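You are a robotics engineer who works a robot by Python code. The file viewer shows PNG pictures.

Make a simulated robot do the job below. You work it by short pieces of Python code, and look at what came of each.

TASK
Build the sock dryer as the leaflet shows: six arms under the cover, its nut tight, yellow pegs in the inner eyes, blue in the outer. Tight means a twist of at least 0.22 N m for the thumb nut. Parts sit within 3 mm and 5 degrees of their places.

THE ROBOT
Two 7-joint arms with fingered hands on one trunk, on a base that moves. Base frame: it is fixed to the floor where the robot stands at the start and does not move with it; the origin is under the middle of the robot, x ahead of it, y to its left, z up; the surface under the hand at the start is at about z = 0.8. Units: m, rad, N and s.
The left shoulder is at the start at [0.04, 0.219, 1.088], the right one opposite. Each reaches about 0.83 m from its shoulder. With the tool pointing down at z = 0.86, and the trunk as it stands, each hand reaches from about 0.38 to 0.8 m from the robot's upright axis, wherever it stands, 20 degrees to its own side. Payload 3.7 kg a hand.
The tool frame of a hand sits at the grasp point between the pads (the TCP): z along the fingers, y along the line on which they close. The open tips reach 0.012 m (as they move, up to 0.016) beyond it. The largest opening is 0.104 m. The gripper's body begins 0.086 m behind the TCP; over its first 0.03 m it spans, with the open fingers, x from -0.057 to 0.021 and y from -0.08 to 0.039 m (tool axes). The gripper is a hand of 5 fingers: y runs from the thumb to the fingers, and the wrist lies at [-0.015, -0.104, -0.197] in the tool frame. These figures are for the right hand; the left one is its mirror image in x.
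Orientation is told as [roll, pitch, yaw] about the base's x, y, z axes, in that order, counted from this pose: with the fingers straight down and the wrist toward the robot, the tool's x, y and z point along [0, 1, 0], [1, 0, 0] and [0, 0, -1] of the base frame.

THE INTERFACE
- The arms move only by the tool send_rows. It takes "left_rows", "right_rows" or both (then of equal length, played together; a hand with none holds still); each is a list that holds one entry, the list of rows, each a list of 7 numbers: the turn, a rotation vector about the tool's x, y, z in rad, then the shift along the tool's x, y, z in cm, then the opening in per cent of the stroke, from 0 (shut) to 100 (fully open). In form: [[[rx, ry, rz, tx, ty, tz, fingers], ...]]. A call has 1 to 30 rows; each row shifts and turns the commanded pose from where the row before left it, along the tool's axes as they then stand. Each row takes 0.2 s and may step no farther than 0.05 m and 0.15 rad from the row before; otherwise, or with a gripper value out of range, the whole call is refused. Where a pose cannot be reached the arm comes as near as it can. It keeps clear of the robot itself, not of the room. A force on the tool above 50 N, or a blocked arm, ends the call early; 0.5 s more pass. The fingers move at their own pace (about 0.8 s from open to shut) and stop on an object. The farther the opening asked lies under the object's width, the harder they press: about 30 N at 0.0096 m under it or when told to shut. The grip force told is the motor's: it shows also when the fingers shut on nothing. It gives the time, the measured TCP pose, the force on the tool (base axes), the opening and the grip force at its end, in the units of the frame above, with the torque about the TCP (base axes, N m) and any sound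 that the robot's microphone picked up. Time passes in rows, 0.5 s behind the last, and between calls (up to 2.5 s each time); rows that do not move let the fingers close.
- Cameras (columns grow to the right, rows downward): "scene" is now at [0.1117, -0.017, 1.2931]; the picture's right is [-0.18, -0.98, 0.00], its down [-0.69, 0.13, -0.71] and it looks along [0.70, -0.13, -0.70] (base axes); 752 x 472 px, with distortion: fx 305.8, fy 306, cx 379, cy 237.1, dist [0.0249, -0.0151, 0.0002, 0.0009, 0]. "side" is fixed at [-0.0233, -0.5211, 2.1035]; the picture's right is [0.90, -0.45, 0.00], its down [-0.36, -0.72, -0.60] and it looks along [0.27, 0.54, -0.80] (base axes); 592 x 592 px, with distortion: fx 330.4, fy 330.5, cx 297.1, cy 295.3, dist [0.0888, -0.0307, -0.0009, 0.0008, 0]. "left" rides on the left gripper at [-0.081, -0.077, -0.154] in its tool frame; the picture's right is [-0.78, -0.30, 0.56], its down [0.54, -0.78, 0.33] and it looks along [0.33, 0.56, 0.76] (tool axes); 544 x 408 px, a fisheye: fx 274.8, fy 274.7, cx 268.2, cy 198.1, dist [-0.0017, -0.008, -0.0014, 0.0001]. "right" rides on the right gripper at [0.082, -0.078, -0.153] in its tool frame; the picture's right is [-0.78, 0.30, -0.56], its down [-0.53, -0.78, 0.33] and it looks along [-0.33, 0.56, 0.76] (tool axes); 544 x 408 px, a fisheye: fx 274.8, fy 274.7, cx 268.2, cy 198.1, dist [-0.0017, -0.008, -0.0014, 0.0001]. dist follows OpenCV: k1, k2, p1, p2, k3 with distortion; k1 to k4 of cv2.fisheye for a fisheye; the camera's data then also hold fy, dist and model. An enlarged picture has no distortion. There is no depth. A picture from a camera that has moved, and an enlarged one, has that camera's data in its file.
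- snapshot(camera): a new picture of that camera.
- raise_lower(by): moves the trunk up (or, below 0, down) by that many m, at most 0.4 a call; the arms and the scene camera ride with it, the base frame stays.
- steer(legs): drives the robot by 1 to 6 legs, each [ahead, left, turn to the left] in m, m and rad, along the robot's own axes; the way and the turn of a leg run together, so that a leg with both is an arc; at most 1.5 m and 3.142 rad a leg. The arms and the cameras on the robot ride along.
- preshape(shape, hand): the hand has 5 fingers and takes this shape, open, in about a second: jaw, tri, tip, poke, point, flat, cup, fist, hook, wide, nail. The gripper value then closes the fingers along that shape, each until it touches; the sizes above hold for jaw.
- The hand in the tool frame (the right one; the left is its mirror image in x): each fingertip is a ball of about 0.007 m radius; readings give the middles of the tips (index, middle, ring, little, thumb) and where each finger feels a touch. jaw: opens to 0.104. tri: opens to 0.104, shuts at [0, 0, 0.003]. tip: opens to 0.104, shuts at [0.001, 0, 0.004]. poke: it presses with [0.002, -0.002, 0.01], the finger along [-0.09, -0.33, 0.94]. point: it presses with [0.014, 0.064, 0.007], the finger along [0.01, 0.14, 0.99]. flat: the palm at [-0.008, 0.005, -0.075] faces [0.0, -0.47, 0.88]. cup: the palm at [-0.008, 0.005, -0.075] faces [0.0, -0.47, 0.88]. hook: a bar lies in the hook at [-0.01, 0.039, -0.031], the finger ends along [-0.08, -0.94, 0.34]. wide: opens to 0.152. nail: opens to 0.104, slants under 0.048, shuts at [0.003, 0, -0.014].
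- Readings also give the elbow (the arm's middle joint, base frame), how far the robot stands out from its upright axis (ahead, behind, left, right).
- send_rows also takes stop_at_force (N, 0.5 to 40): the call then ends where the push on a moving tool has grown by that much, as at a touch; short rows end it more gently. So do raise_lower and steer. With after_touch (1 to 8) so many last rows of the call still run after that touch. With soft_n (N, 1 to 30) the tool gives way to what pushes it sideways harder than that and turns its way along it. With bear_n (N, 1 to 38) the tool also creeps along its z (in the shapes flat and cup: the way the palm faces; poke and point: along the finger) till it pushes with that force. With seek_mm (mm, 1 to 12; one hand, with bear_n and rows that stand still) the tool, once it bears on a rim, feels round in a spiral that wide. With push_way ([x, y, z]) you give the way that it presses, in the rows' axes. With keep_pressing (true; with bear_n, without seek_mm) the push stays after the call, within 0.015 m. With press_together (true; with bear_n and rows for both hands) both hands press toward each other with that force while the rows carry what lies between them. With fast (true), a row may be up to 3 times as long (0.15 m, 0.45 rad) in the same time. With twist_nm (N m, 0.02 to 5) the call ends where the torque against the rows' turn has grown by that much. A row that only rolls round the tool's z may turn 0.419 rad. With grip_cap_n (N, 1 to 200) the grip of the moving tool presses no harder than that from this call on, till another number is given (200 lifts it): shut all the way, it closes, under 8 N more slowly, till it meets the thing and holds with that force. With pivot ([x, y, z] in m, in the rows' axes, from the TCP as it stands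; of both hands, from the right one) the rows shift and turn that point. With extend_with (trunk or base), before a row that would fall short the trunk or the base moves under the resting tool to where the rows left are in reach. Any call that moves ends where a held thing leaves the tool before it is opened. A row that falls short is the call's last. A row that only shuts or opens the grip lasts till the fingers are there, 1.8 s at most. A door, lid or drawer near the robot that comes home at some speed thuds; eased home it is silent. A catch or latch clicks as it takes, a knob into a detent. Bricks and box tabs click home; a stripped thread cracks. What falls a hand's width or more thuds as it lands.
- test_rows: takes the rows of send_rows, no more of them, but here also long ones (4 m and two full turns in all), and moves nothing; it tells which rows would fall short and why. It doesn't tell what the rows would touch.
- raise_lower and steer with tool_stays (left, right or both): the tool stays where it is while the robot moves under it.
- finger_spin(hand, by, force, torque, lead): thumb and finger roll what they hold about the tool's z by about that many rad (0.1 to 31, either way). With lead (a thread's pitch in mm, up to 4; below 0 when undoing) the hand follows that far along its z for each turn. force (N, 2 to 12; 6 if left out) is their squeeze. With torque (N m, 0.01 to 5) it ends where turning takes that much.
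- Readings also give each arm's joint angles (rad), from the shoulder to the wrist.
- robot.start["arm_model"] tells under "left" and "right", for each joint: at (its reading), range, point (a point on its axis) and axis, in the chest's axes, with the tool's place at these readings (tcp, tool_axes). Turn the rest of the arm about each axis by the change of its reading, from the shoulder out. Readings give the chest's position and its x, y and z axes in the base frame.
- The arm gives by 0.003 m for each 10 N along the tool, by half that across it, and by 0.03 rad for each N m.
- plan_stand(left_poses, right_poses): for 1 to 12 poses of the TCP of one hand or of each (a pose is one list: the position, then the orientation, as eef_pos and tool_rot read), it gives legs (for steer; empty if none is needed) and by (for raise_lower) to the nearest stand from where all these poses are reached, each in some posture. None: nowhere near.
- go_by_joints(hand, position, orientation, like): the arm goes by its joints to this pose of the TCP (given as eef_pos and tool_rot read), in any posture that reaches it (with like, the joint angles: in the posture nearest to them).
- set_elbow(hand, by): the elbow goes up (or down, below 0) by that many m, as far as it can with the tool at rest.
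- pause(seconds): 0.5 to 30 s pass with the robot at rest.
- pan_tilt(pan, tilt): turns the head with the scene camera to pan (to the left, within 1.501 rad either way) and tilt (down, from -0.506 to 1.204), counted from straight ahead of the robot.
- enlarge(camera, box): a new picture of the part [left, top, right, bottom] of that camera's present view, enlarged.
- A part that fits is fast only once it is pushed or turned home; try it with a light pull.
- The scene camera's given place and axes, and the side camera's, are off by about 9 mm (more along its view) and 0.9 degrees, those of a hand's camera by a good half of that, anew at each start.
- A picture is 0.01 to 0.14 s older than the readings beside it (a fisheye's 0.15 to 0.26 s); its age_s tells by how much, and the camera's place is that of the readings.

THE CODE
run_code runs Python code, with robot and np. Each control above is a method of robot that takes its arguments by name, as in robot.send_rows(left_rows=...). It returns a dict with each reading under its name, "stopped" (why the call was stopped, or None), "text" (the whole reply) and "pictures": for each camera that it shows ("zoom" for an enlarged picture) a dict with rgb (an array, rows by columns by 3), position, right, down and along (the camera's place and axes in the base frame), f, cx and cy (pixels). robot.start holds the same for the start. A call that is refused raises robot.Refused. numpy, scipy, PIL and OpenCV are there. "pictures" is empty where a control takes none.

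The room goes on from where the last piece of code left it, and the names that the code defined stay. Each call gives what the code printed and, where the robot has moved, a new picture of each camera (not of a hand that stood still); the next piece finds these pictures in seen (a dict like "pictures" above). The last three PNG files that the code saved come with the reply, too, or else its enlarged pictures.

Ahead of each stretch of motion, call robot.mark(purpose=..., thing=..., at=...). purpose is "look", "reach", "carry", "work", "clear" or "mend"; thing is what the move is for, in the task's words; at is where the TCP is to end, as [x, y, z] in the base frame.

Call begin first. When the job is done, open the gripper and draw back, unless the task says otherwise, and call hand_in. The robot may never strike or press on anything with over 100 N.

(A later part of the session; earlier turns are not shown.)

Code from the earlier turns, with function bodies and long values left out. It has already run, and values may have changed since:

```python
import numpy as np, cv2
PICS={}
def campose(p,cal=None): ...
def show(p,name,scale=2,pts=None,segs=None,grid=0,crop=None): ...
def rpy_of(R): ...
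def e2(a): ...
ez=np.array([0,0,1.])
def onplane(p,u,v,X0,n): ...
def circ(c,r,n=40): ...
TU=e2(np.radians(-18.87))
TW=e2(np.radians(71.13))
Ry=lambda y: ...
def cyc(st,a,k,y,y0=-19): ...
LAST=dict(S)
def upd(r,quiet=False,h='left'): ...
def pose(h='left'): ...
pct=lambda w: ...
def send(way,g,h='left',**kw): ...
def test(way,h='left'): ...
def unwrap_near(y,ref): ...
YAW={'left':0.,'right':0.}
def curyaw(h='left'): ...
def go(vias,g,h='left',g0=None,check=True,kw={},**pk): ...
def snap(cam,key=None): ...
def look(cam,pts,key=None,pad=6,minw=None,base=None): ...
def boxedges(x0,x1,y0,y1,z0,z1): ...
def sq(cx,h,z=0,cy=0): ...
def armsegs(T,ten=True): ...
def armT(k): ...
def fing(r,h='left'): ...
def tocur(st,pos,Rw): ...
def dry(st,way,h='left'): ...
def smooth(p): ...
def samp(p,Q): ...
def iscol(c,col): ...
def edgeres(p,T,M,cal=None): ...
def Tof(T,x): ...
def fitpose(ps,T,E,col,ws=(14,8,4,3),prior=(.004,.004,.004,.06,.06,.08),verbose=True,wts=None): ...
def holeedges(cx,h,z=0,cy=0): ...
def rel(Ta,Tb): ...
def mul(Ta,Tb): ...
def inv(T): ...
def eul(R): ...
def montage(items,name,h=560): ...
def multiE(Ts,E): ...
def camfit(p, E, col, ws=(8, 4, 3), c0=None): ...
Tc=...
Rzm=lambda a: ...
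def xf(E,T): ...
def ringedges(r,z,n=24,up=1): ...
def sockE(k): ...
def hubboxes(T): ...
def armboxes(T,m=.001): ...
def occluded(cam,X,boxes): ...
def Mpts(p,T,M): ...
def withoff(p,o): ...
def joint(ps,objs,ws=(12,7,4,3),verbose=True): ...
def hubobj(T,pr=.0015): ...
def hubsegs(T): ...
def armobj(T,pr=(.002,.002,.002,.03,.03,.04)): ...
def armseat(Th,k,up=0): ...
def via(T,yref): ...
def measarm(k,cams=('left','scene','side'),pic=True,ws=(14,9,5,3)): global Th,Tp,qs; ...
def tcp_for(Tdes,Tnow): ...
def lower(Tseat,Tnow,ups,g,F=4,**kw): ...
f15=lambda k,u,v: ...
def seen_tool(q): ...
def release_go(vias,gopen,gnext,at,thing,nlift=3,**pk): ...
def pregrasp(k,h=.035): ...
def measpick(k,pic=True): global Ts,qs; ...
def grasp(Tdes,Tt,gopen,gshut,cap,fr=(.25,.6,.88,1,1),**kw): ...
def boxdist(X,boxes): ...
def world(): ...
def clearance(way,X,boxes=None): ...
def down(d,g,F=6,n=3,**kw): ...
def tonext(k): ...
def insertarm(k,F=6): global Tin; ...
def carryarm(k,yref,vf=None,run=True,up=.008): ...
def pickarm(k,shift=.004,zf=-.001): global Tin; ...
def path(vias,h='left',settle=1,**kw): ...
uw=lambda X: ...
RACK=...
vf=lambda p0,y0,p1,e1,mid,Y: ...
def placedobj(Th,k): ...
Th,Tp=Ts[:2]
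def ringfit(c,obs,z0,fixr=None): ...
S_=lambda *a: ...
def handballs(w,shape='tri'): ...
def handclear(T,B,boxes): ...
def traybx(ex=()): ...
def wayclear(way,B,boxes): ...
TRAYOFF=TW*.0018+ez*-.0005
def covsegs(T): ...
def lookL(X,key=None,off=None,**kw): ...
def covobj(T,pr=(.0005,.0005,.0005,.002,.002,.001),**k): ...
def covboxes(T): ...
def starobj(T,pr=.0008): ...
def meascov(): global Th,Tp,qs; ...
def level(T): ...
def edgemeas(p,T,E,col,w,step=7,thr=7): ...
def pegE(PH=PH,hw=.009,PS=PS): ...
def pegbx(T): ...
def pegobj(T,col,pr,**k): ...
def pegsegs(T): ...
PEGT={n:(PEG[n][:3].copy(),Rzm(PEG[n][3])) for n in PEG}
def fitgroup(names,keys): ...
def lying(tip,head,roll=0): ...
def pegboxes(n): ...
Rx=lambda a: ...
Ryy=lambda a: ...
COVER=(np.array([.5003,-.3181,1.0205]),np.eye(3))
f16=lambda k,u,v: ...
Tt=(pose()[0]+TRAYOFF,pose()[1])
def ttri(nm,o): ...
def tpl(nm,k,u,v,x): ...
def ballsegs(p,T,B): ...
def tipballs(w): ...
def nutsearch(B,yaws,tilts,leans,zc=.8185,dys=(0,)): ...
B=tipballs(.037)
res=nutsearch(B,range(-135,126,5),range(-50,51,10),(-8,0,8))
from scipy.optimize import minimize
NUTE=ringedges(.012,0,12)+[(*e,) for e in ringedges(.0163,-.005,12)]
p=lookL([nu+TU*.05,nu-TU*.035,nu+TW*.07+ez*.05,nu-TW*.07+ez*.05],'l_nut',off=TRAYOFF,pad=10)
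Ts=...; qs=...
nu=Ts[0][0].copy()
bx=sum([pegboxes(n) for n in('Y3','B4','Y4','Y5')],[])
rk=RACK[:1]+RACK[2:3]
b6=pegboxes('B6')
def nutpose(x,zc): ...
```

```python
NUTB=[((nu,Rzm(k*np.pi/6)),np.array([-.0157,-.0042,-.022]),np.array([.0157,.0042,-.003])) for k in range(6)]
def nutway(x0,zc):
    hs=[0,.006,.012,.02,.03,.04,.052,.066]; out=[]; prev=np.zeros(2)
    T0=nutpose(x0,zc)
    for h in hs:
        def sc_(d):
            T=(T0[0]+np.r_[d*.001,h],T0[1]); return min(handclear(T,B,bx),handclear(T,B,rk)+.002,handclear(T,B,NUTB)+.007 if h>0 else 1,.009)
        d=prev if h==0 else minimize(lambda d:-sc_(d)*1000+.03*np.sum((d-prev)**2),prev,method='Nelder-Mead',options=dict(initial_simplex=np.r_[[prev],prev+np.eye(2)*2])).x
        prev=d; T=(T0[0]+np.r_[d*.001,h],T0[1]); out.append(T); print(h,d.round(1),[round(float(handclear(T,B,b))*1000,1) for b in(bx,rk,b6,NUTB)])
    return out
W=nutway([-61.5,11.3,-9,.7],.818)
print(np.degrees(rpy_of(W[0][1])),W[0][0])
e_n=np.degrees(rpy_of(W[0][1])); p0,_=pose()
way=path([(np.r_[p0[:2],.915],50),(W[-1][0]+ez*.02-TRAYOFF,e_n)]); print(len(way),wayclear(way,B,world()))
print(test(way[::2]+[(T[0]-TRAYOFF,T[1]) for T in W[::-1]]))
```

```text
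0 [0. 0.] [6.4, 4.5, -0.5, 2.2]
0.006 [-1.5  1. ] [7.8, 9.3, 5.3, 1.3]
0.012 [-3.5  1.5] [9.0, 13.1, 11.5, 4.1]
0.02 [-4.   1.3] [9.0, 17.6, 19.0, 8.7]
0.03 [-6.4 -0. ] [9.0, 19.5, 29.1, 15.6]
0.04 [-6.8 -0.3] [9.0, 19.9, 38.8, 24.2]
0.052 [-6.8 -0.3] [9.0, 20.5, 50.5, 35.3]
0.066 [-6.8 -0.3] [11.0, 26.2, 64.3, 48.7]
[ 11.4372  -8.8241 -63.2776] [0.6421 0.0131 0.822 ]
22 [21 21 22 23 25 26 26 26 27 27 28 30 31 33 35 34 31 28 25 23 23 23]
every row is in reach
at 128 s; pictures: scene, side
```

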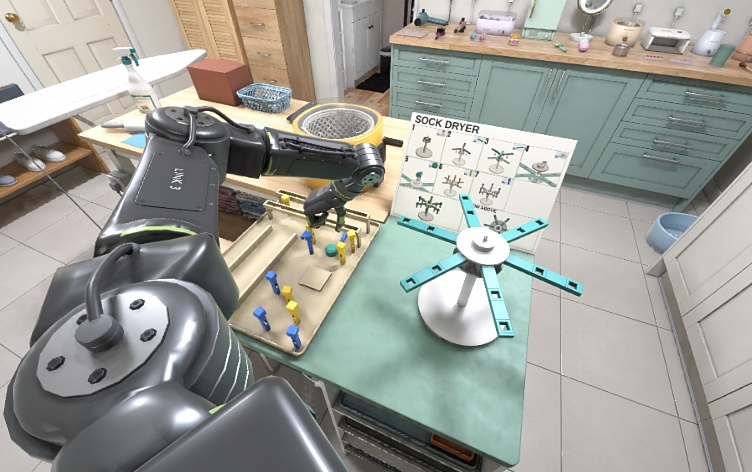

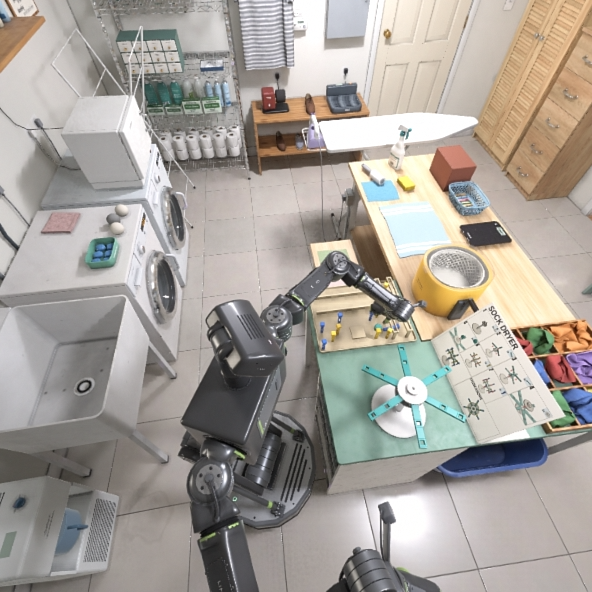

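```python
robot.mark(purpose="reach",thing="thumb nut",at=[float(v) for v in W[0][0]])
r=go([(np.r_[p0[:2],.912],50),(W[-1][0]+ez*.015-TRAYOFF,e_n),(W[-1][0]-TRAYOFF,e_n)],pct(.038),w=.143,blend=.015)
def nutobj(T,pr,**k): return dict(T=T,E=NUTE,col='T',prior=np.array(pr),step=4,**k)
def wherehand(X,objs,pic=True,B=None):
    p=lookL(X,off=TRAYOFF,pad=8); s=look('scene',X,pad=6)
    Ts,qs,C=joint([p,s],objs,ws=(10,6,4,3),verbose=2); Tt=seen_tool(qs[0]); print(' seen-read',((Tt[0]-pose()[0])*1000).round(1),eul(pose()[1].T@Tt[1]))
    if pic:
        B=tipballs(LAST['left_grip_width'])[:-43]; B=B[[0,5,11,23,29,65-12+6,72,77,89]] if False else B[[0,5,11,23,29,72,77,89]]
        montage([(q,dict(segs=ballsegs(q,Tt,B)+sum([pegsegs(T) for T,o in zip(Ts,objs) if o['col'] in'YB'],[]))) for q in qs],'a.png',600)
    return Ts,Tt,qs
def nutobjs(): return [nutobj((nu.copy(),np.eye(3)),[.0004,.0004,.0004,.002,.002,.001])]+[pegobj(PEGT[n],n[0],(.0004,.0004,.0004,.002,.002,.03)) for n in('Y3','Y4','Y5','B4')]
Xn=[nu+TU*.03,nu-TU*.035,nu-ez*.02]+[PEGT[n][0] for n in('Y3','Y4','Y5','B4')]
Ts,Tt,qs=wherehand(Xn,nutobjs()); print(((Tt[0]-W[-1][0])*1000).round(1))
```

```text
t 133.4 left [0.6346 0.0104 0.8866] [ 11.2  -8.8 -62.9] F [0.3, 0.6, 0.8] T [0.02, 0.03, 0.01] w 0.0376 g 0.0 stop None ["left joints allow a turn about the tool's z of: [2.618, 0.0]"]
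  [('T', 'left', 128, 0.84), ('Y', 'left', 49, 0.52), ('Y', 'left', 108, 0.98), ('Y', 'left', 71, 1.74), ('B', 'left', 78, 2.03), ('T', 'scene', 85, 0.66), ('Y', 'scene', 86, 1.5), ('Y', 'scene', 86, 0.5), ('B', 'scene', 67, 1.09)]
  d [([-0.0, 0.0, 0.1], [-0.0, -0.03, -0.0]), ([0.0, -0.1, 0.0], [-0.01, -0.0, 0.2]), ([0.0, 0.1, 0.0], [0.01, -0.01, -1.73]), ([-0.1, 0.0, -0.0], [-0.01, 0.01, -0.09]), ([-0.1, 0.1, -0.1], [0.02, 0.0, -0.55]), ([1.0, -1.6, -1.1], [-0.16, 0.07, 0.01]), ([0.0, -0.1, 0.1], [0.0, -0.01, -0.01])]
 seen-read [ 1.4  0.6 -2.3] [-0.2  0.  -0. ]
Traceback (most recent call last):
  File "code85", line 14, in <module>
    Ts,Tt,qs=wherehand(Xn,nutobjs()); print(((Tt[0]-W[-1][0])*1000).round(1))
             ~~~~~~~~~^^^^^^^^^^^^^^
  File "code85", line 9, in wherehand
    B=tipballs(LAST['left_grip_width'])[:-43]; B=B[[0,5,11,23,29,65-12+6,72,77,89]] if False else B[[0,5,11,23,29,72,77,89]]
                                                                                                  ~^^^^^^^^^^^^^^^^^^^^^^^^^
IndexError: index 89 is out of bounds for axis 0 with size 84
at 133 s; pictures: scene, left, side, 431_zoom.png, 433_zoom.png
```

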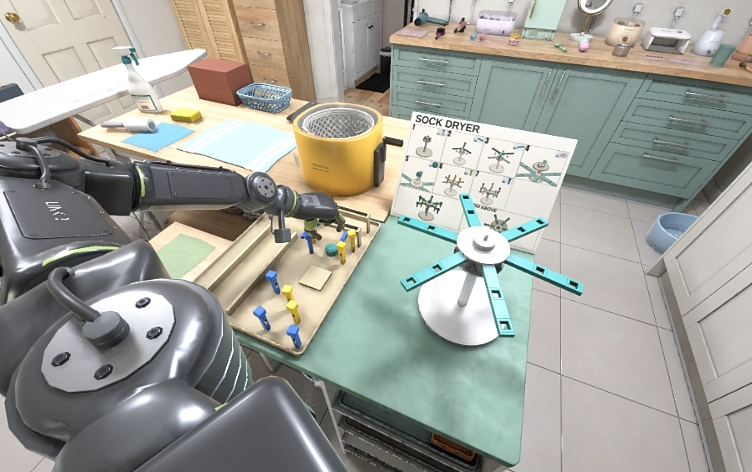

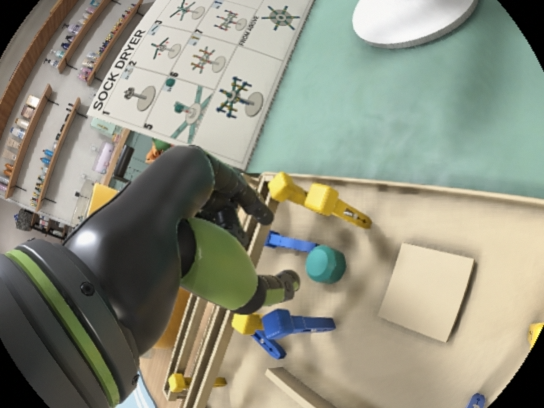

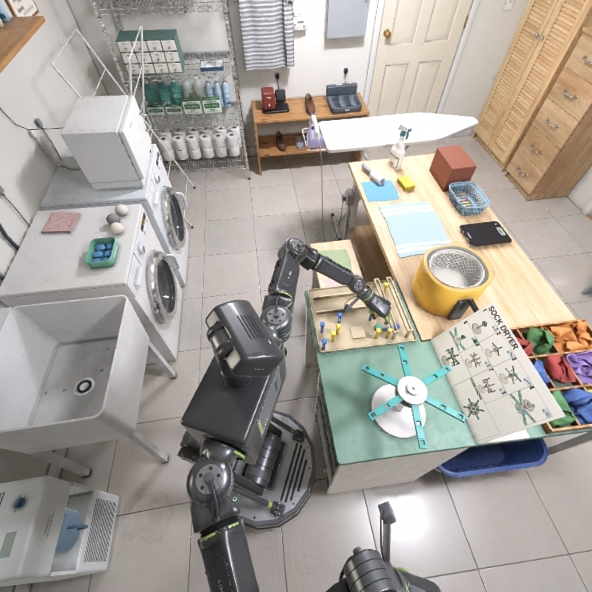

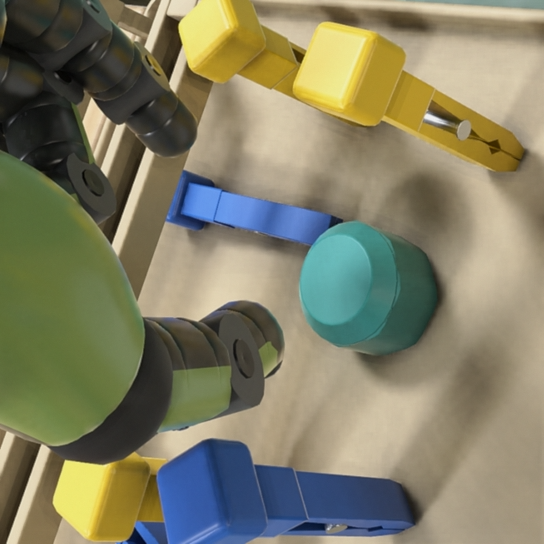

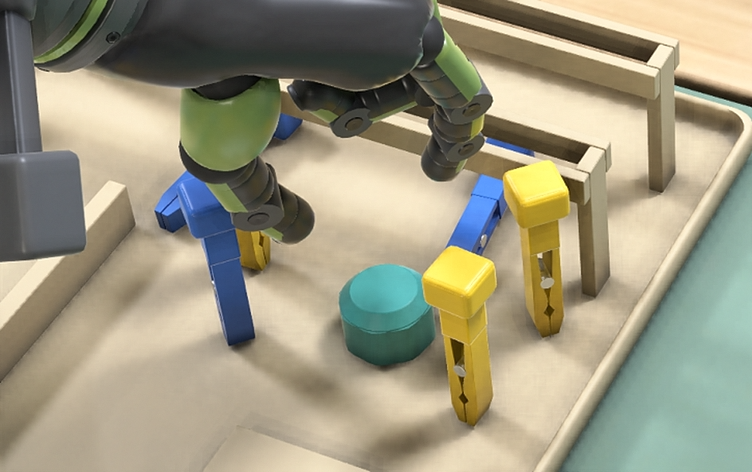

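```python
def wherehand(X,objs,pic=True):
    p=lookL(X,off=TRAYOFF,pad=8); s=look('scene',X,pad=6)
    Ts,qs,C=joint([p,s],objs,ws=(10,6,4,3),verbose=1); Tt=seen_tool(qs[0]); print(' seen-read',((Tt[0]-pose()[0])*1000).round(1),eul(pose()[1].T@Tt[1]))
    if pic:
        B=tipballs(LAST['left_grip_width'])[[0,5,11,23,29,72,77,89,95]]
        montage([(q,dict(segs=ballsegs(q,Tt,B)+sum([pegsegs(T) for T,o in zip(Ts,objs) if o['col'] in'YB'],[]))) for q in qs],'a.png',600)
    return Ts,Tt,qs
Ts,Tt,qs=wherehand(Xn,nutobjs()); print(((Tt[0]-W[-1][0])*1000).round(1))
```

```text
[('T', 'left', 129, 0.82), ('Y', 'left', 51, 0.44), ('Y', 'left', 109, 0.86), ('Y', 'left', 71, 1.8), ('B', 'left', 77, 2.02), ('T', 'scene', 85, 0.67), ('Y', 'scene', 86, 1.5), ('Y', 'scene', 86, 0.47), ('B', 'scene', 69, 1.11)]
 seen-read [ 1.5  0.6 -2.4] [-0.2  0.   0. ]
[ 0.7 -1.7 -3.8]
at 133 s; pictures: a.png
```

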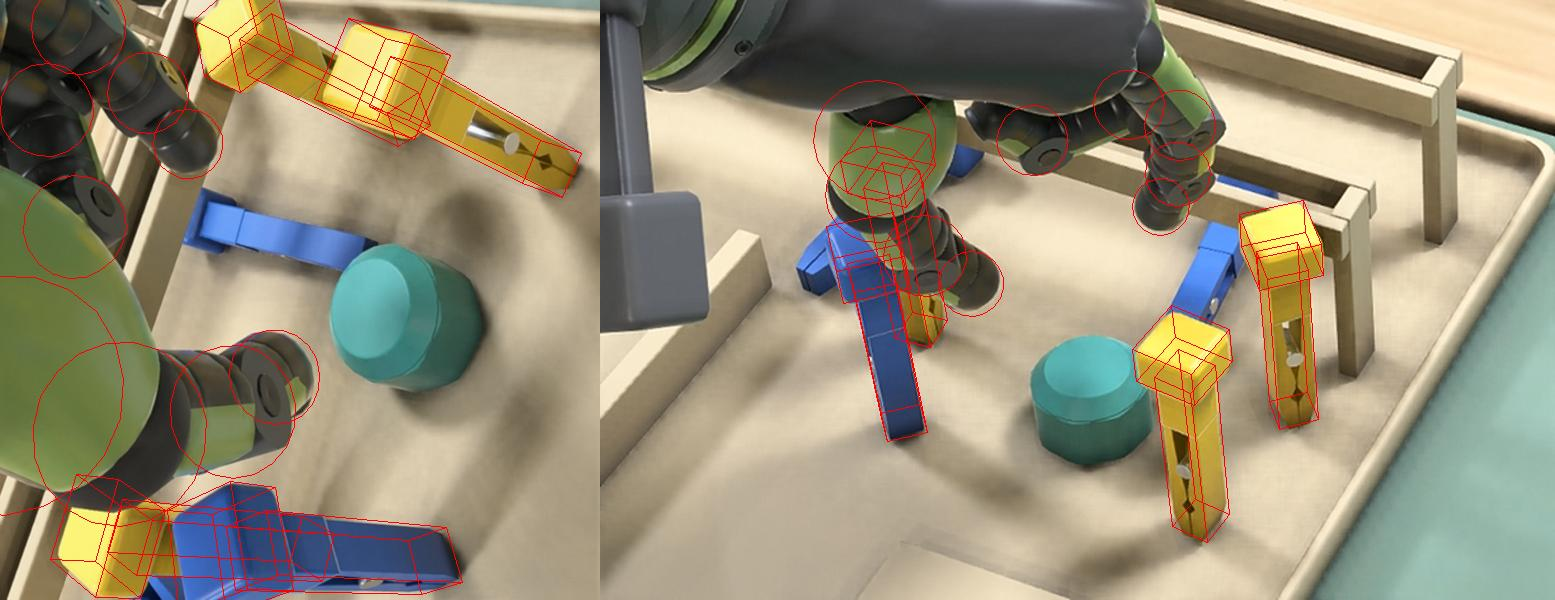

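```python
Tt=(Tt[0]+ez*.0007,Tt[1])
way=[tcp_for(T,Tt) for T in W[-2::-1]]; way.append(way[-1])
r=send(way,pct(.038),stop_at_force=4); fing(r)
Ts,Tt,qs=wherehand(Xn,nutobjs()); print(((Tt[0]-W[0][0])*1000).round(1))
```

```text
t 138.1 left [0.6411 0.0124 0.8241] [ 11.6  -8.8 -63.5] F [0.4, -0.8, -0.2] T [0.0, 0.01, 0.03] w 0.0376 g 0.0 stop None ["left joints allow a turn about the tool's z of: [0.175, -0.524]"]
['left_fingertips: [[0.0006, 0.0258, 0.004], [0.009, -0.004, -0.0467], [0.0249, -0.0066, -0.0553], [0.0359, -0.0079, -0.0614], [0.0003, -0.0269, 0.0024]]']
  [('T', 'left', 87, 0.54), ('Y', 'left', 19, 2.19), ('Y', 'left', 116, 0.84), ('Y', 'left', 58, 1.06), ('B', 'left', 46, 0.54), ('T', 'scene', 70, 0.53), ('Y', 'scene', 93, 1.09), ('Y', 'scene', 87, 0.49)]
 seen-read [ 0.3  0.3 -1.2] [-0.1 -0.1 -0.3]
[-0.7 -0.4  0.9]
at 138 s; pictures: scene, left, side, a.png
```

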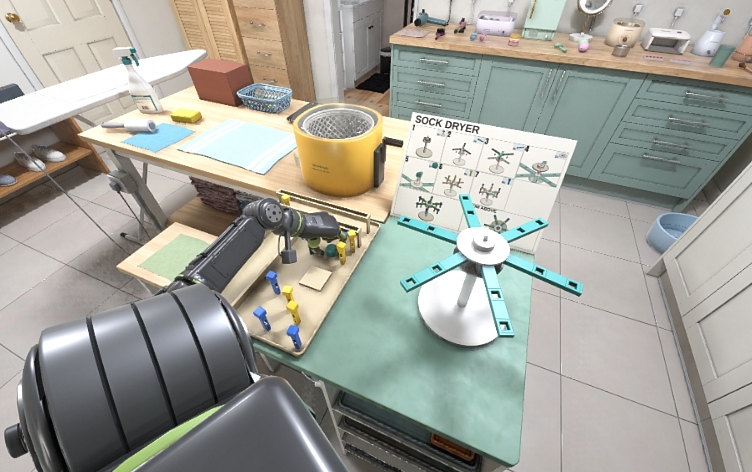

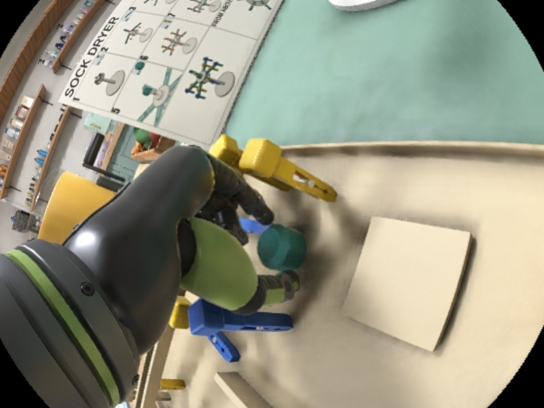

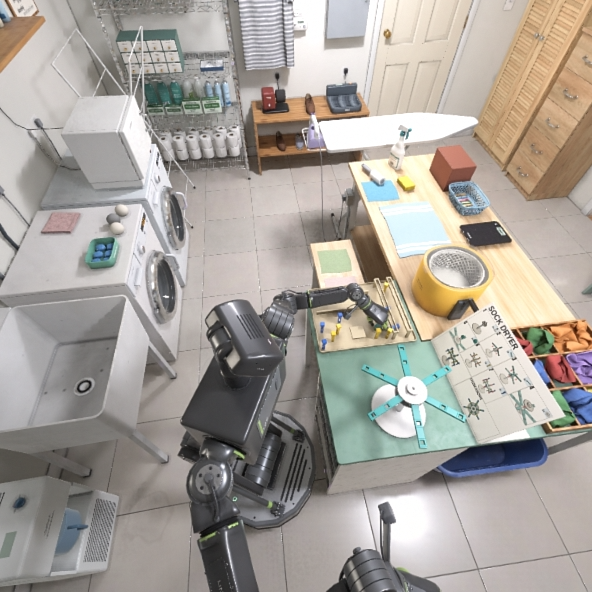

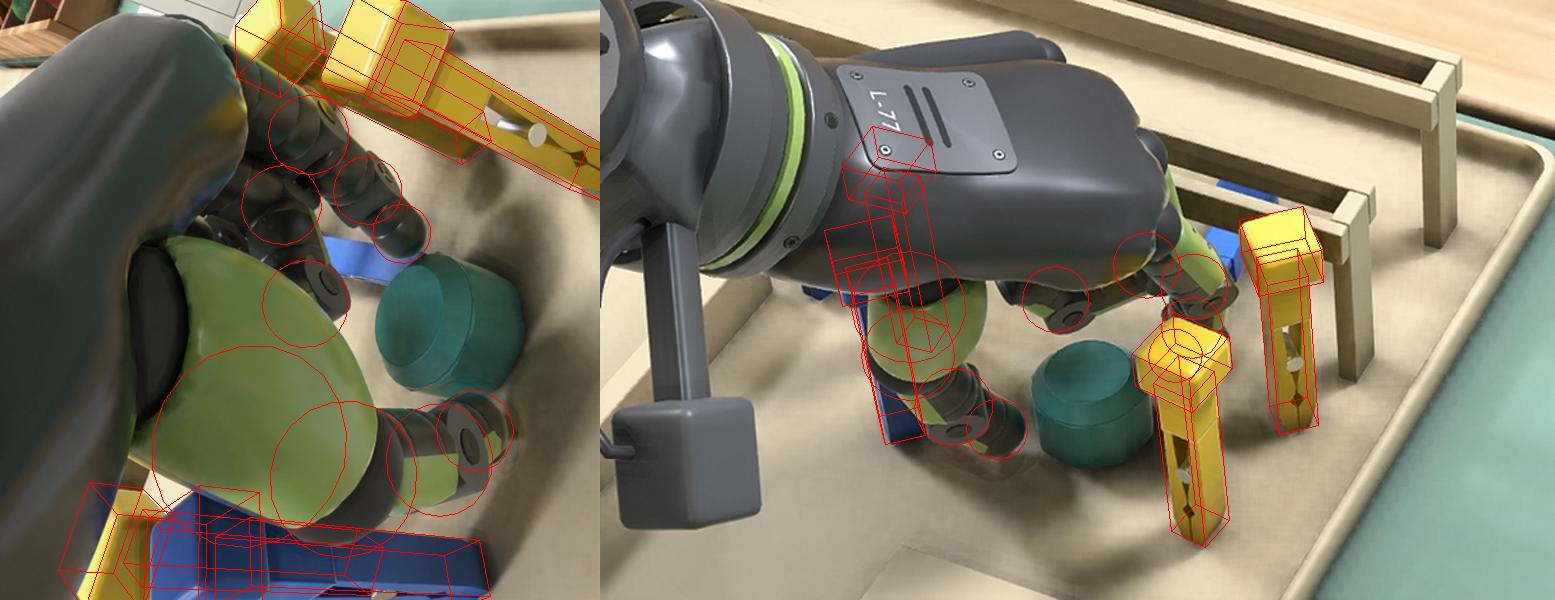

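```python
p0,R_=pose(); T=(p0+np.array([.0005,.0003,-.0016]),R_)
r=send([T,T,T],[pct(.038),pct(.015),pct(.015)],grip_cap_n=12); fing(r)
NUTE2=ringedges(.012,0,12)+ringedges(.0163,-.005,12)+ringedges(.0163,-.022,12,-1)
def nutsegs(T): return [np.array(circ(np.array([0,0,z]),r_))@T[1].T+T[0] for r_,z in[(.012,0),(.0163,-.005),(.0163,-.022)]]
X=np.concatenate(nutsegs((nu,np.eye(3)))); p=lookL(X,off=TRAYOFF,pad=25); s=look('scene',X,minw=(60,38))
montage([(p,dict(segs=nutsegs((nu,np.eye(3))))),(s,dict(segs=nutsegs((nu,np.eye(3)))))],'a.png',500)
```

```text
t 139.3 left [0.6405 0.0132 0.8215] [ 11.6  -8.8 -63.5] F [-0.6, 1.2, 0.0] T [-0.01, -0.01, 0.0] w 0.0297 g 11.9 stop None ["left joints allow a turn about the tool's z of: [0.175, -0.524]"]
['left_fingertips: [[-0.0009, 0.02, 0.0041], [0.0093, -0.0037, -0.0516], [0.025, -0.0069, -0.0588], [0.0363, -0.008, -0.0646], [0.0, -0.0221, 0.0027]]', 'left_touch: [[0.0009, 0.0157, 0.0029], -, -, -, [-0.0009, -0.0168, 0.0023]]']
at 139 s; pictures: scene, left, side, a.png
```

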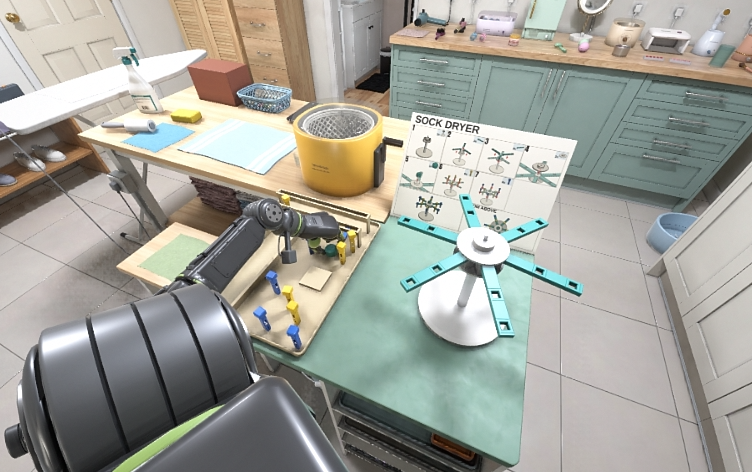

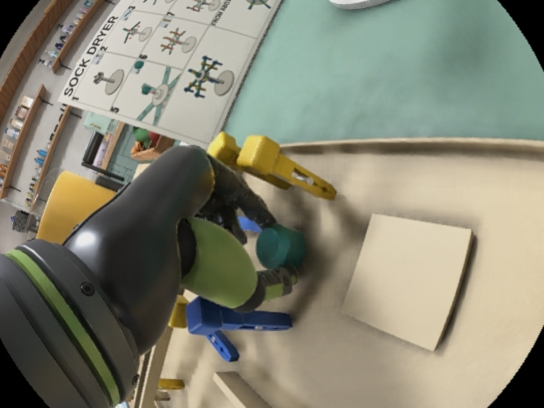

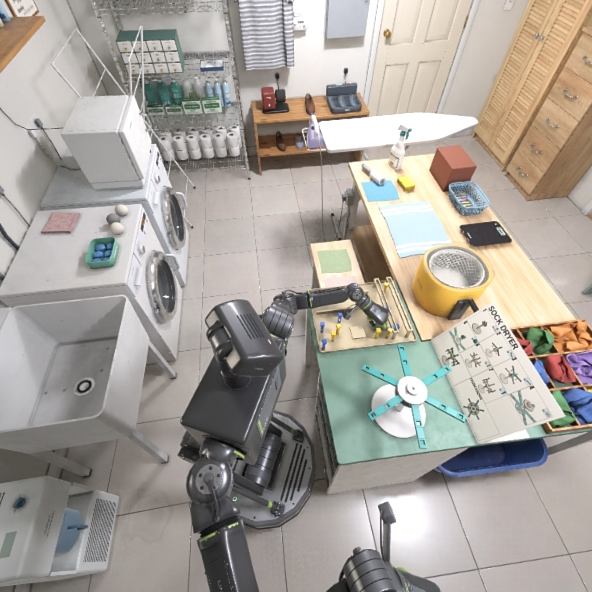

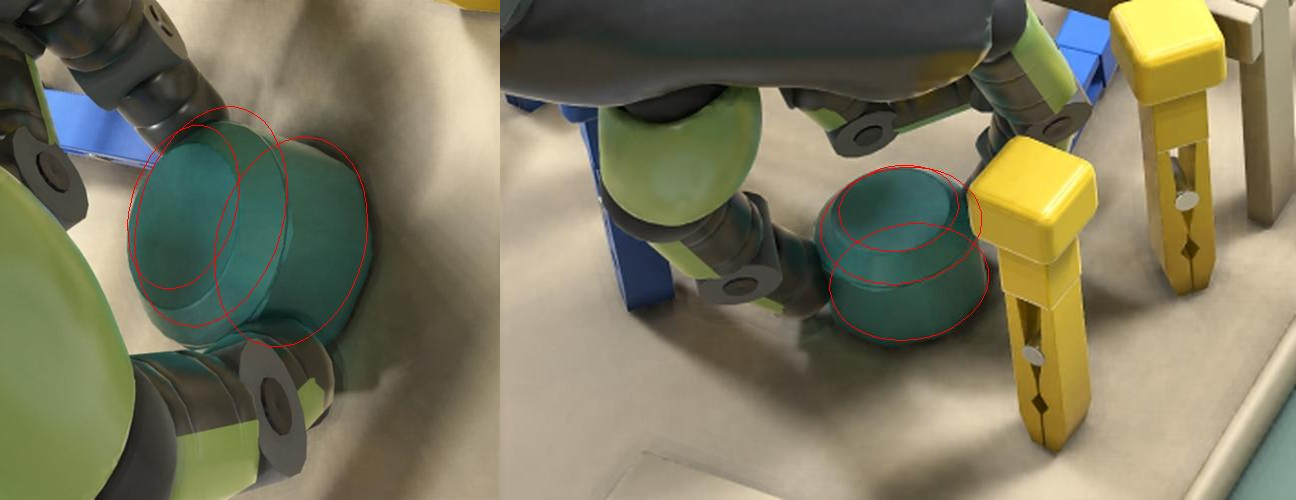

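```python
def ring2(r,z,n,f):
    P_=[r*e2(t)+ez*z for t in np.linspace(0,2*np.pi,n+1)]; out=[]
    for a,b in zip(P_[:-1],P_[1:]):
        rad=((a+b)*[1,1,0]); rad/=np.linalg.norm(rad); out.append((a,b,*f(rad)))
    return out
ch=lambda rad:(rad*.76+ez*.65)
NUTE=ring2(.01205,0,16,lambda d:(ez,ch(d)))+ring2(.0164,-.005,16,lambda d:(ch(d),d))+ring2(.0164,-.022,16,lambda d:(-ez,d))+[(np.array([0,0,-.022]),np.array([0,0,-.005]),None,None,.0163)]
_em2=edgemeas
def edgemeas(p,T,E,col,w,step=7,thr=7):
    if any(e[2] is None for e in E):
        cam=T[1].T@(campose(p)[0]-T[0]); E2=[e for e in E if e[2] is not None]
        for a,b,_,_,r_ in[e for e in E if e[2] is None]:
            v=(cam-(a+b)/2)*[1,1,0]; D=np.linalg.norm(v); v/=D; n=np.cross(ez,v); s_=r_/D
            for sg in(-1,1): m=sg*n*np.sqrt(1-s_*s_)+v*s_; E2.append((a+r_*m,b+r_*m,v,m-.05*v))
        E=E2
    return _em2(p,T,E,col,w,step,thr)
Ts,qs,C=joint([p,s],[nutobj((nu.copy(),np.eye(3)),[.0015,.0015,.0005,.03,.03,.001]),pegobj(PEGT['Y4'],'Y',(.0003,)*3+(.002,.002,.02))],ws=(18,12,7,4),verbose=2)
Nin=rel(seen_tool(qs[0]),Ts[0]); print(Nin[0]*1000,Nin[1][:,2],Ts[0][1][:,2])
p0,R_=pose(); e0=np.degrees(LAST['left_tool_rot']); dW=lambda i:W[i][0]-W[0][0]
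STUDT=np.array([.5005,-.3180,1.0336])
Tn=(STUDT+ez*(.022+.006),Rzm(np.radians(55))@level(Ts[0])[1]); p1,e1=via(mul(Tn,inv(Nin)),-10); print(p1,e1)
way=path([(p0+dW(2),e0),(p0+dW(4),e0),(p0+dW(7)+ez*.02,e0)],v=.018,blend=.005,settle=0,ease=1.0)
LAST0=dict(LAST); LAST['left_eef_pos']=way[-1][0]
way2=path([(np.r_[p0[:2]*.9+p1[:2]*.1,1.0],e0+[0,0,5]),(np.r_[p0[:2]*.45+p1[:2]*.55,1.085],(e0+e1)/2),(p1+ez*.022,e1),(p1,e1)],v=.042,blend=.025,ease=1.5); LAST.update(LAST0)
way=way+way2; print(len(way),wayclear(way,tipballs(.03),world()),test(way))
```

```text
[('T', 'left', 181, 0.76), ('T', 'scene', 135, 0.94), ('Y', 'scene', 125, 1.97)]
  d [([-0.8, 1.3, 0.2], [-2.04, 0.25, 0.0]), ([-0.0, 0.0, -0.0], [-0.0, -0.0, -0.06]), ([0.9, -1.5, -1.1], [-0.03, 0.0, -0.08]), ([0.1, -0.1, -0.0], [-0.0, 0.0, -0.01])]
[ 1.0449 -1.4179 -7.7111] [ 0.219   0.1242 -0.9678] [0.0043 0.0357 0.9994]
[ 0.5029 -0.3177  1.0541] [12.7497 -7.1337 -8.7751]
20 [  4   7  10  10  13  19  27  48  78 100  76  59  57  61  65  63  39  21  12  12] every row is in reach
at 139 s; pictures: scene, side
```

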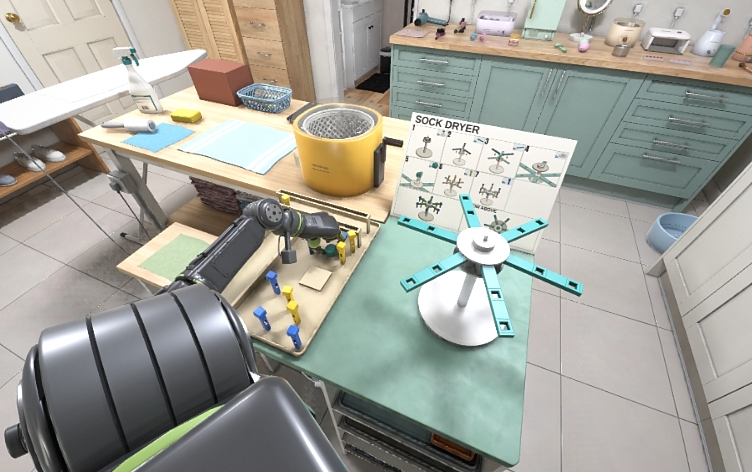

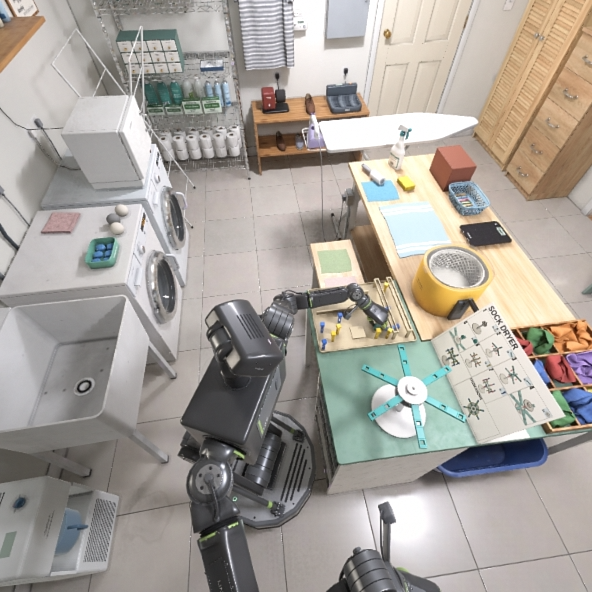

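```python
STE=ring2(.003,0,8,lambda d:(ez,ch(d)))
X=np.concatenate(covsegs(COVER)+[[STUDT]]); ps=[look('scene',X),look('side',X,minw=(50,50))]
Ts,qs,C=joint(ps,[covobj(COVER,(.001,.001,.001,.01,.01,.001))],ws=(8,5,3),verbose=2); COVER=Ts[0]; print(COVER[0],COVER[1][:,2])
montage([(q,dict(segs=covsegs(COVER)+[circ(np.r_[COVER[0][:2],1.0336],.003)])) for q in qs],'b.png',520)
STUDT=np.r_[COVER[0][:2],1.0336]
Tn=(STUDT+ez*(.022+.006),level(mul(pose(),Nin))[1]); p1,e1=via(mul(Tn,inv(Nin)),-60); print(p1,e1)
way=path([(p0+dW(2),e0),(p0+dW(4),e0),(p0+dW(7)+ez*.02,e0)],v=.018,blend=.005,settle=0,ease=1.0)
LAST0=dict(LAST); LAST['left_eef_pos']=way[-1][0]
way2=path([(np.r_[p0[:2]*.9+p1[:2]*.1,1.0],e0),(np.r_[p0[:2]*.45+p1[:2]*.55,1.085],(e0+e1)/2),(p1+ez*.022,e1),(p1,e1)],v=.042,blend=.025,ease=1.5); LAST.update(LAST0)
way=way+way2; t=test(way); assert 'fall short' not in t,t
robot.mark(purpose="carry",thing="thumb nut",at=[float(v) for v in p1-ez*.008])
r=send(way,pct(.015)); fing(r); YAW['left']=e1[2]
def nutbx(T): return [(mul(T,(np.zeros(3),Rzm(k*np.pi/6))),np.array([-.0165,-.0045,-.022]),np.array([.0165,.0045,-.002])) for k in range(6)]
def measnut(ws=(14,9,5,3)):
    global Tc,Tp,qs
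    T=mul(pose(),Nin); X=np.concatenate(nutsegs(T)+covsegs(COVER)); ps=[look('left',X),look('scene',X,minw=(70,44)),look('side',X,minw=(50,50))]
    Ts,qs,C=joint(ps,[covobj(COVER,(.0004,.0004,.0004,.003,.003,.001)),nutobj(T,[.002,.002,.002,.05,.05,.001],boxes=nutbx)],ws=ws,verbose=2); Tc,Tp=Ts
    st_=Tc[0]+(STUDT-COVER[0]); print(' nut underside centre vs stud top mm',((Tp[0]+Tp[1]@[0,0,-.022]-st_)*1000).round(2),'axis',Tp[1][:,2],'sd',(np.sqrt(np.diag(C))[6:11]*1000).round(1))
    montage([(q,dict(segs=nutsegs(Tp)+covsegs(Tc)[::2]+[circ(st_,.003)])) for q in qs],'a.png',480)
measnut()
```

```text
[('W', 'scene', 256, 0.42), ('W', 'side', 262, 0.52)]
  d [([0.1, 0.3, 1.2], [-0.05, -0.5, -0.0]), ([0.4, -0.4, -0.4], [-0.0, 0.02, -0.02]), ([-0.7, 0.3, -0.6], [0.0, 0.02, 0.0])]
[ 0.5004 -0.3178  1.0217] [-0.0088  0.0009  1.    ]
[ 0.5021 -0.3196  1.0541] [ 12.7497  -7.1337 -63.6963]
t 143.6 left [ 0.5036 -0.3209  1.0561] [ 12.5  -7.1 -63.5] F [0.0, -0.2, -0.3] T [0.01, 0.03, 0.0] w 0.0274 g 12.1 stop None ["left joints allow a turn about the tool's z of: [3.491, -2.269]"]
['left_fingertips: [[0.0, 0.019, 0.0045], [0.0088, -0.0018, -0.0588], [0.0249, -0.0037, -0.0665], [0.0373, -0.0054, -0.0704], [0.0, -0.0221, 0.0027]]', 'left_touch: [[0.0005, 0.0146, 0.0033], -, -, -, [-0.0005, -0.0174, 0.0031]]']
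  [('W', 'left', 224, 0.49), ('T', 'left', 162, 0.55), ('W', 'scene', 213, 0.5), ('T', 'scene', 72, 1.45), ('W', 'side', 158, 0.8), ('T', 'side', 91, 1.46)]
  d [([0.1, 0.1, 0.2], [-0.07, 0.02, -0.0]), ([-0.2, -0.9, -2.9], [-0.98, -0.93, -0.0]), ([-1.4, -0.7, 0.6], [-0.13, 0.01, -0.04]), ([0.2, -0.3, -0.1], [-0.01, 0.01, -0.02]), ([-0.5, 0.3, -0.6], [0.0, 0.01, 0.0])]
 nut underside centre vs stud top mm [ 1.44 -2.77  4.93] axis [-0.0119  0.0186  0.9998] sd [0.5 0.4 0.5 9.9 8. ]
at 144 s; pictures: scene, left, side, b.png, a.png
```

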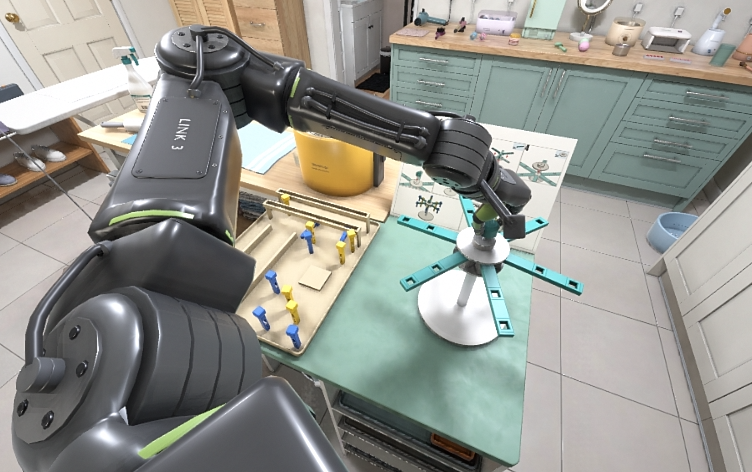

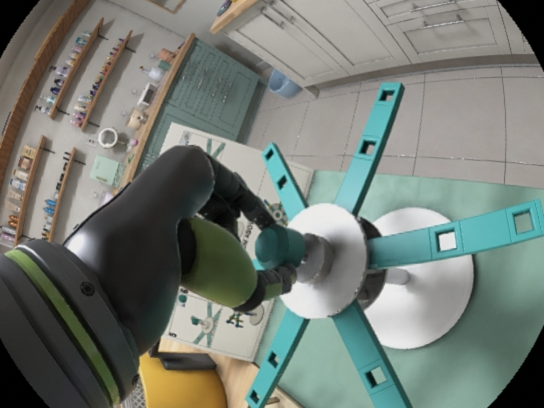

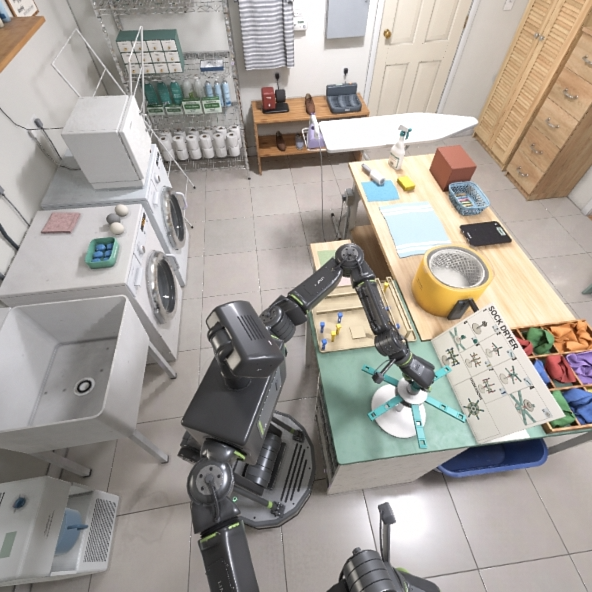

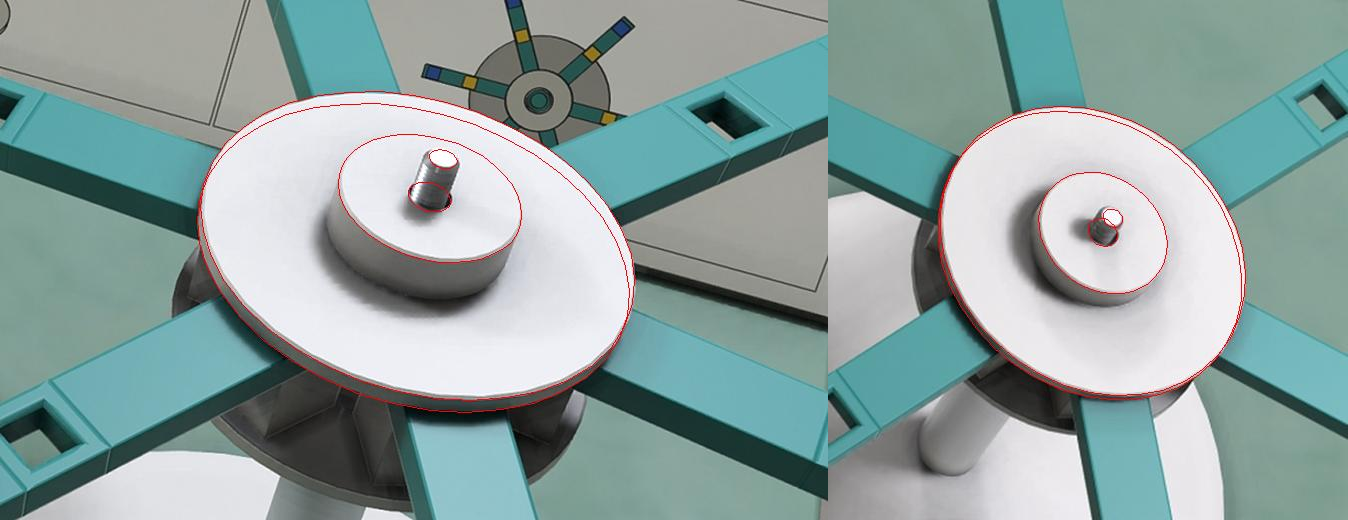

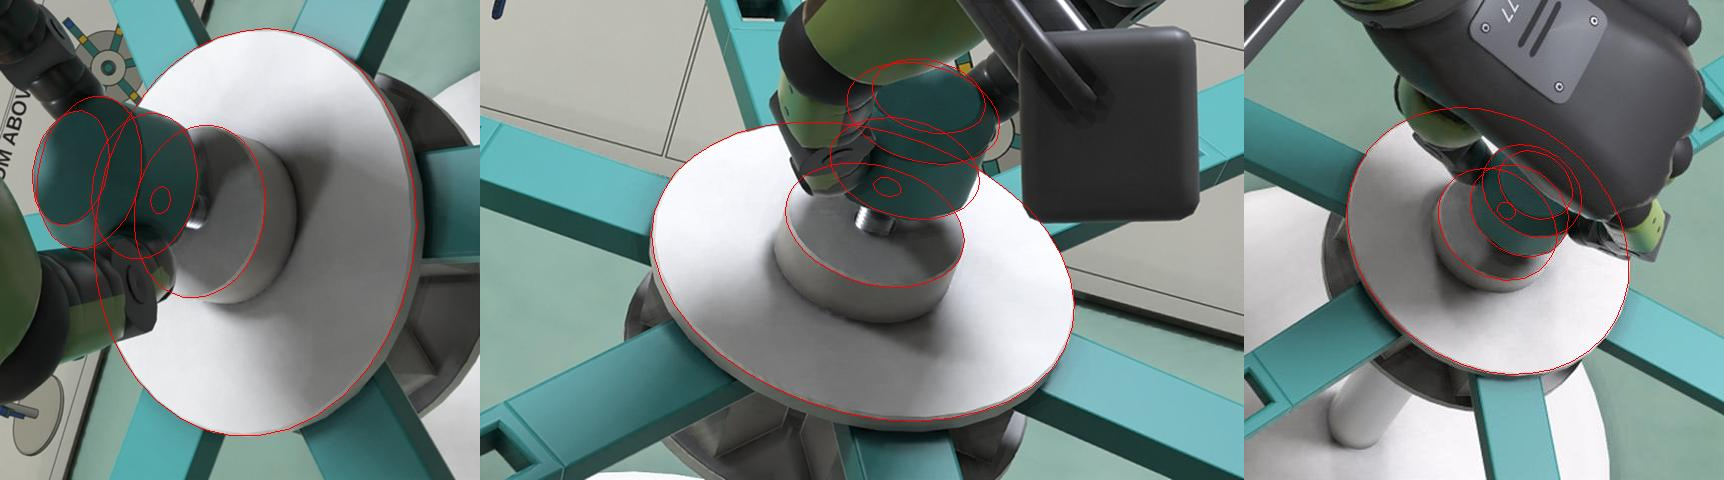

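```python
Nin=rel(pose(),Tp); st_=Tc[0]+(STUDT-COVER[0])+[0,.0002,0]; seat=(st_+ez*.022,level(Tp)[1])
r=lower(seat,Tp,[.0035,.003,.0015,0,-.0015,-.003,-.005,-.007],pct(.015),F=3)
measnut()
```

```text
t 145.8 left [ 0.4988 -0.3177  1.0457] [ 12.4  -5.6 -63.5] F [-1.6, -0.3, -0.3] T [0.02, 0.03, 0.0] w 0.0277 g 12.5 stop stopped in row 8 (left hand): the force on the tool changed by as much as was asked; the commanded pose now lies on the row's line, as far along as the tool got ["left joints allow a turn about the tool's z of: [3.491, -2.269]", "stopped in row 8 (left hand): the force on the tool changed by as much as was asked; the commanded pose now lies on the row's line, as far along as the tool got"]
 above seat by mm -5.4
['left_fingertips: [[-0.0002, 0.0189, 0.0025], [0.0088, -0.0018, -0.0588], [0.0249, -0.0037, -0.0665], [0.0373, -0.0054, -0.0704], [0.0, -0.0221, 0.0027]]', 'left_touch: [[-0.0003, 0.0148, 0.0034], -, -, -, [-0.0005, -0.0162, 0.0031]]']
  [('W', 'left', 196, 0.41), ('T', 'left', 163, 0.6), ('W', 'scene', 220, 0.5), ('T', 'scene', 107, 1.63), ('W', 'side', 133, 0.57), ('T', 'side', 81, 1.08)]
  d [([-0.0, 0.0, 0.3], [0.01, 0.04, 0.0]), ([2.3, -0.2, -0.4], [0.21, 0.95, 0.0]), ([-0.9, 0.4, -0.4], [-0.05, 0.02, 0.0]), ([0.5, -0.4, -0.5], [-0.0, 0.01, -0.02]), ([-0.6, 0.4, -0.5], [0.0, 0.01, 0.01])]
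 nut underside centre vs stud top mm [-1.5   0.85 -5.84] axis [ 0.018  -0.0075  0.9998] sd [0.4 0.4 0.5 9.5 7.7]
at 146 s; pictures: scene, left, side, a.png
```

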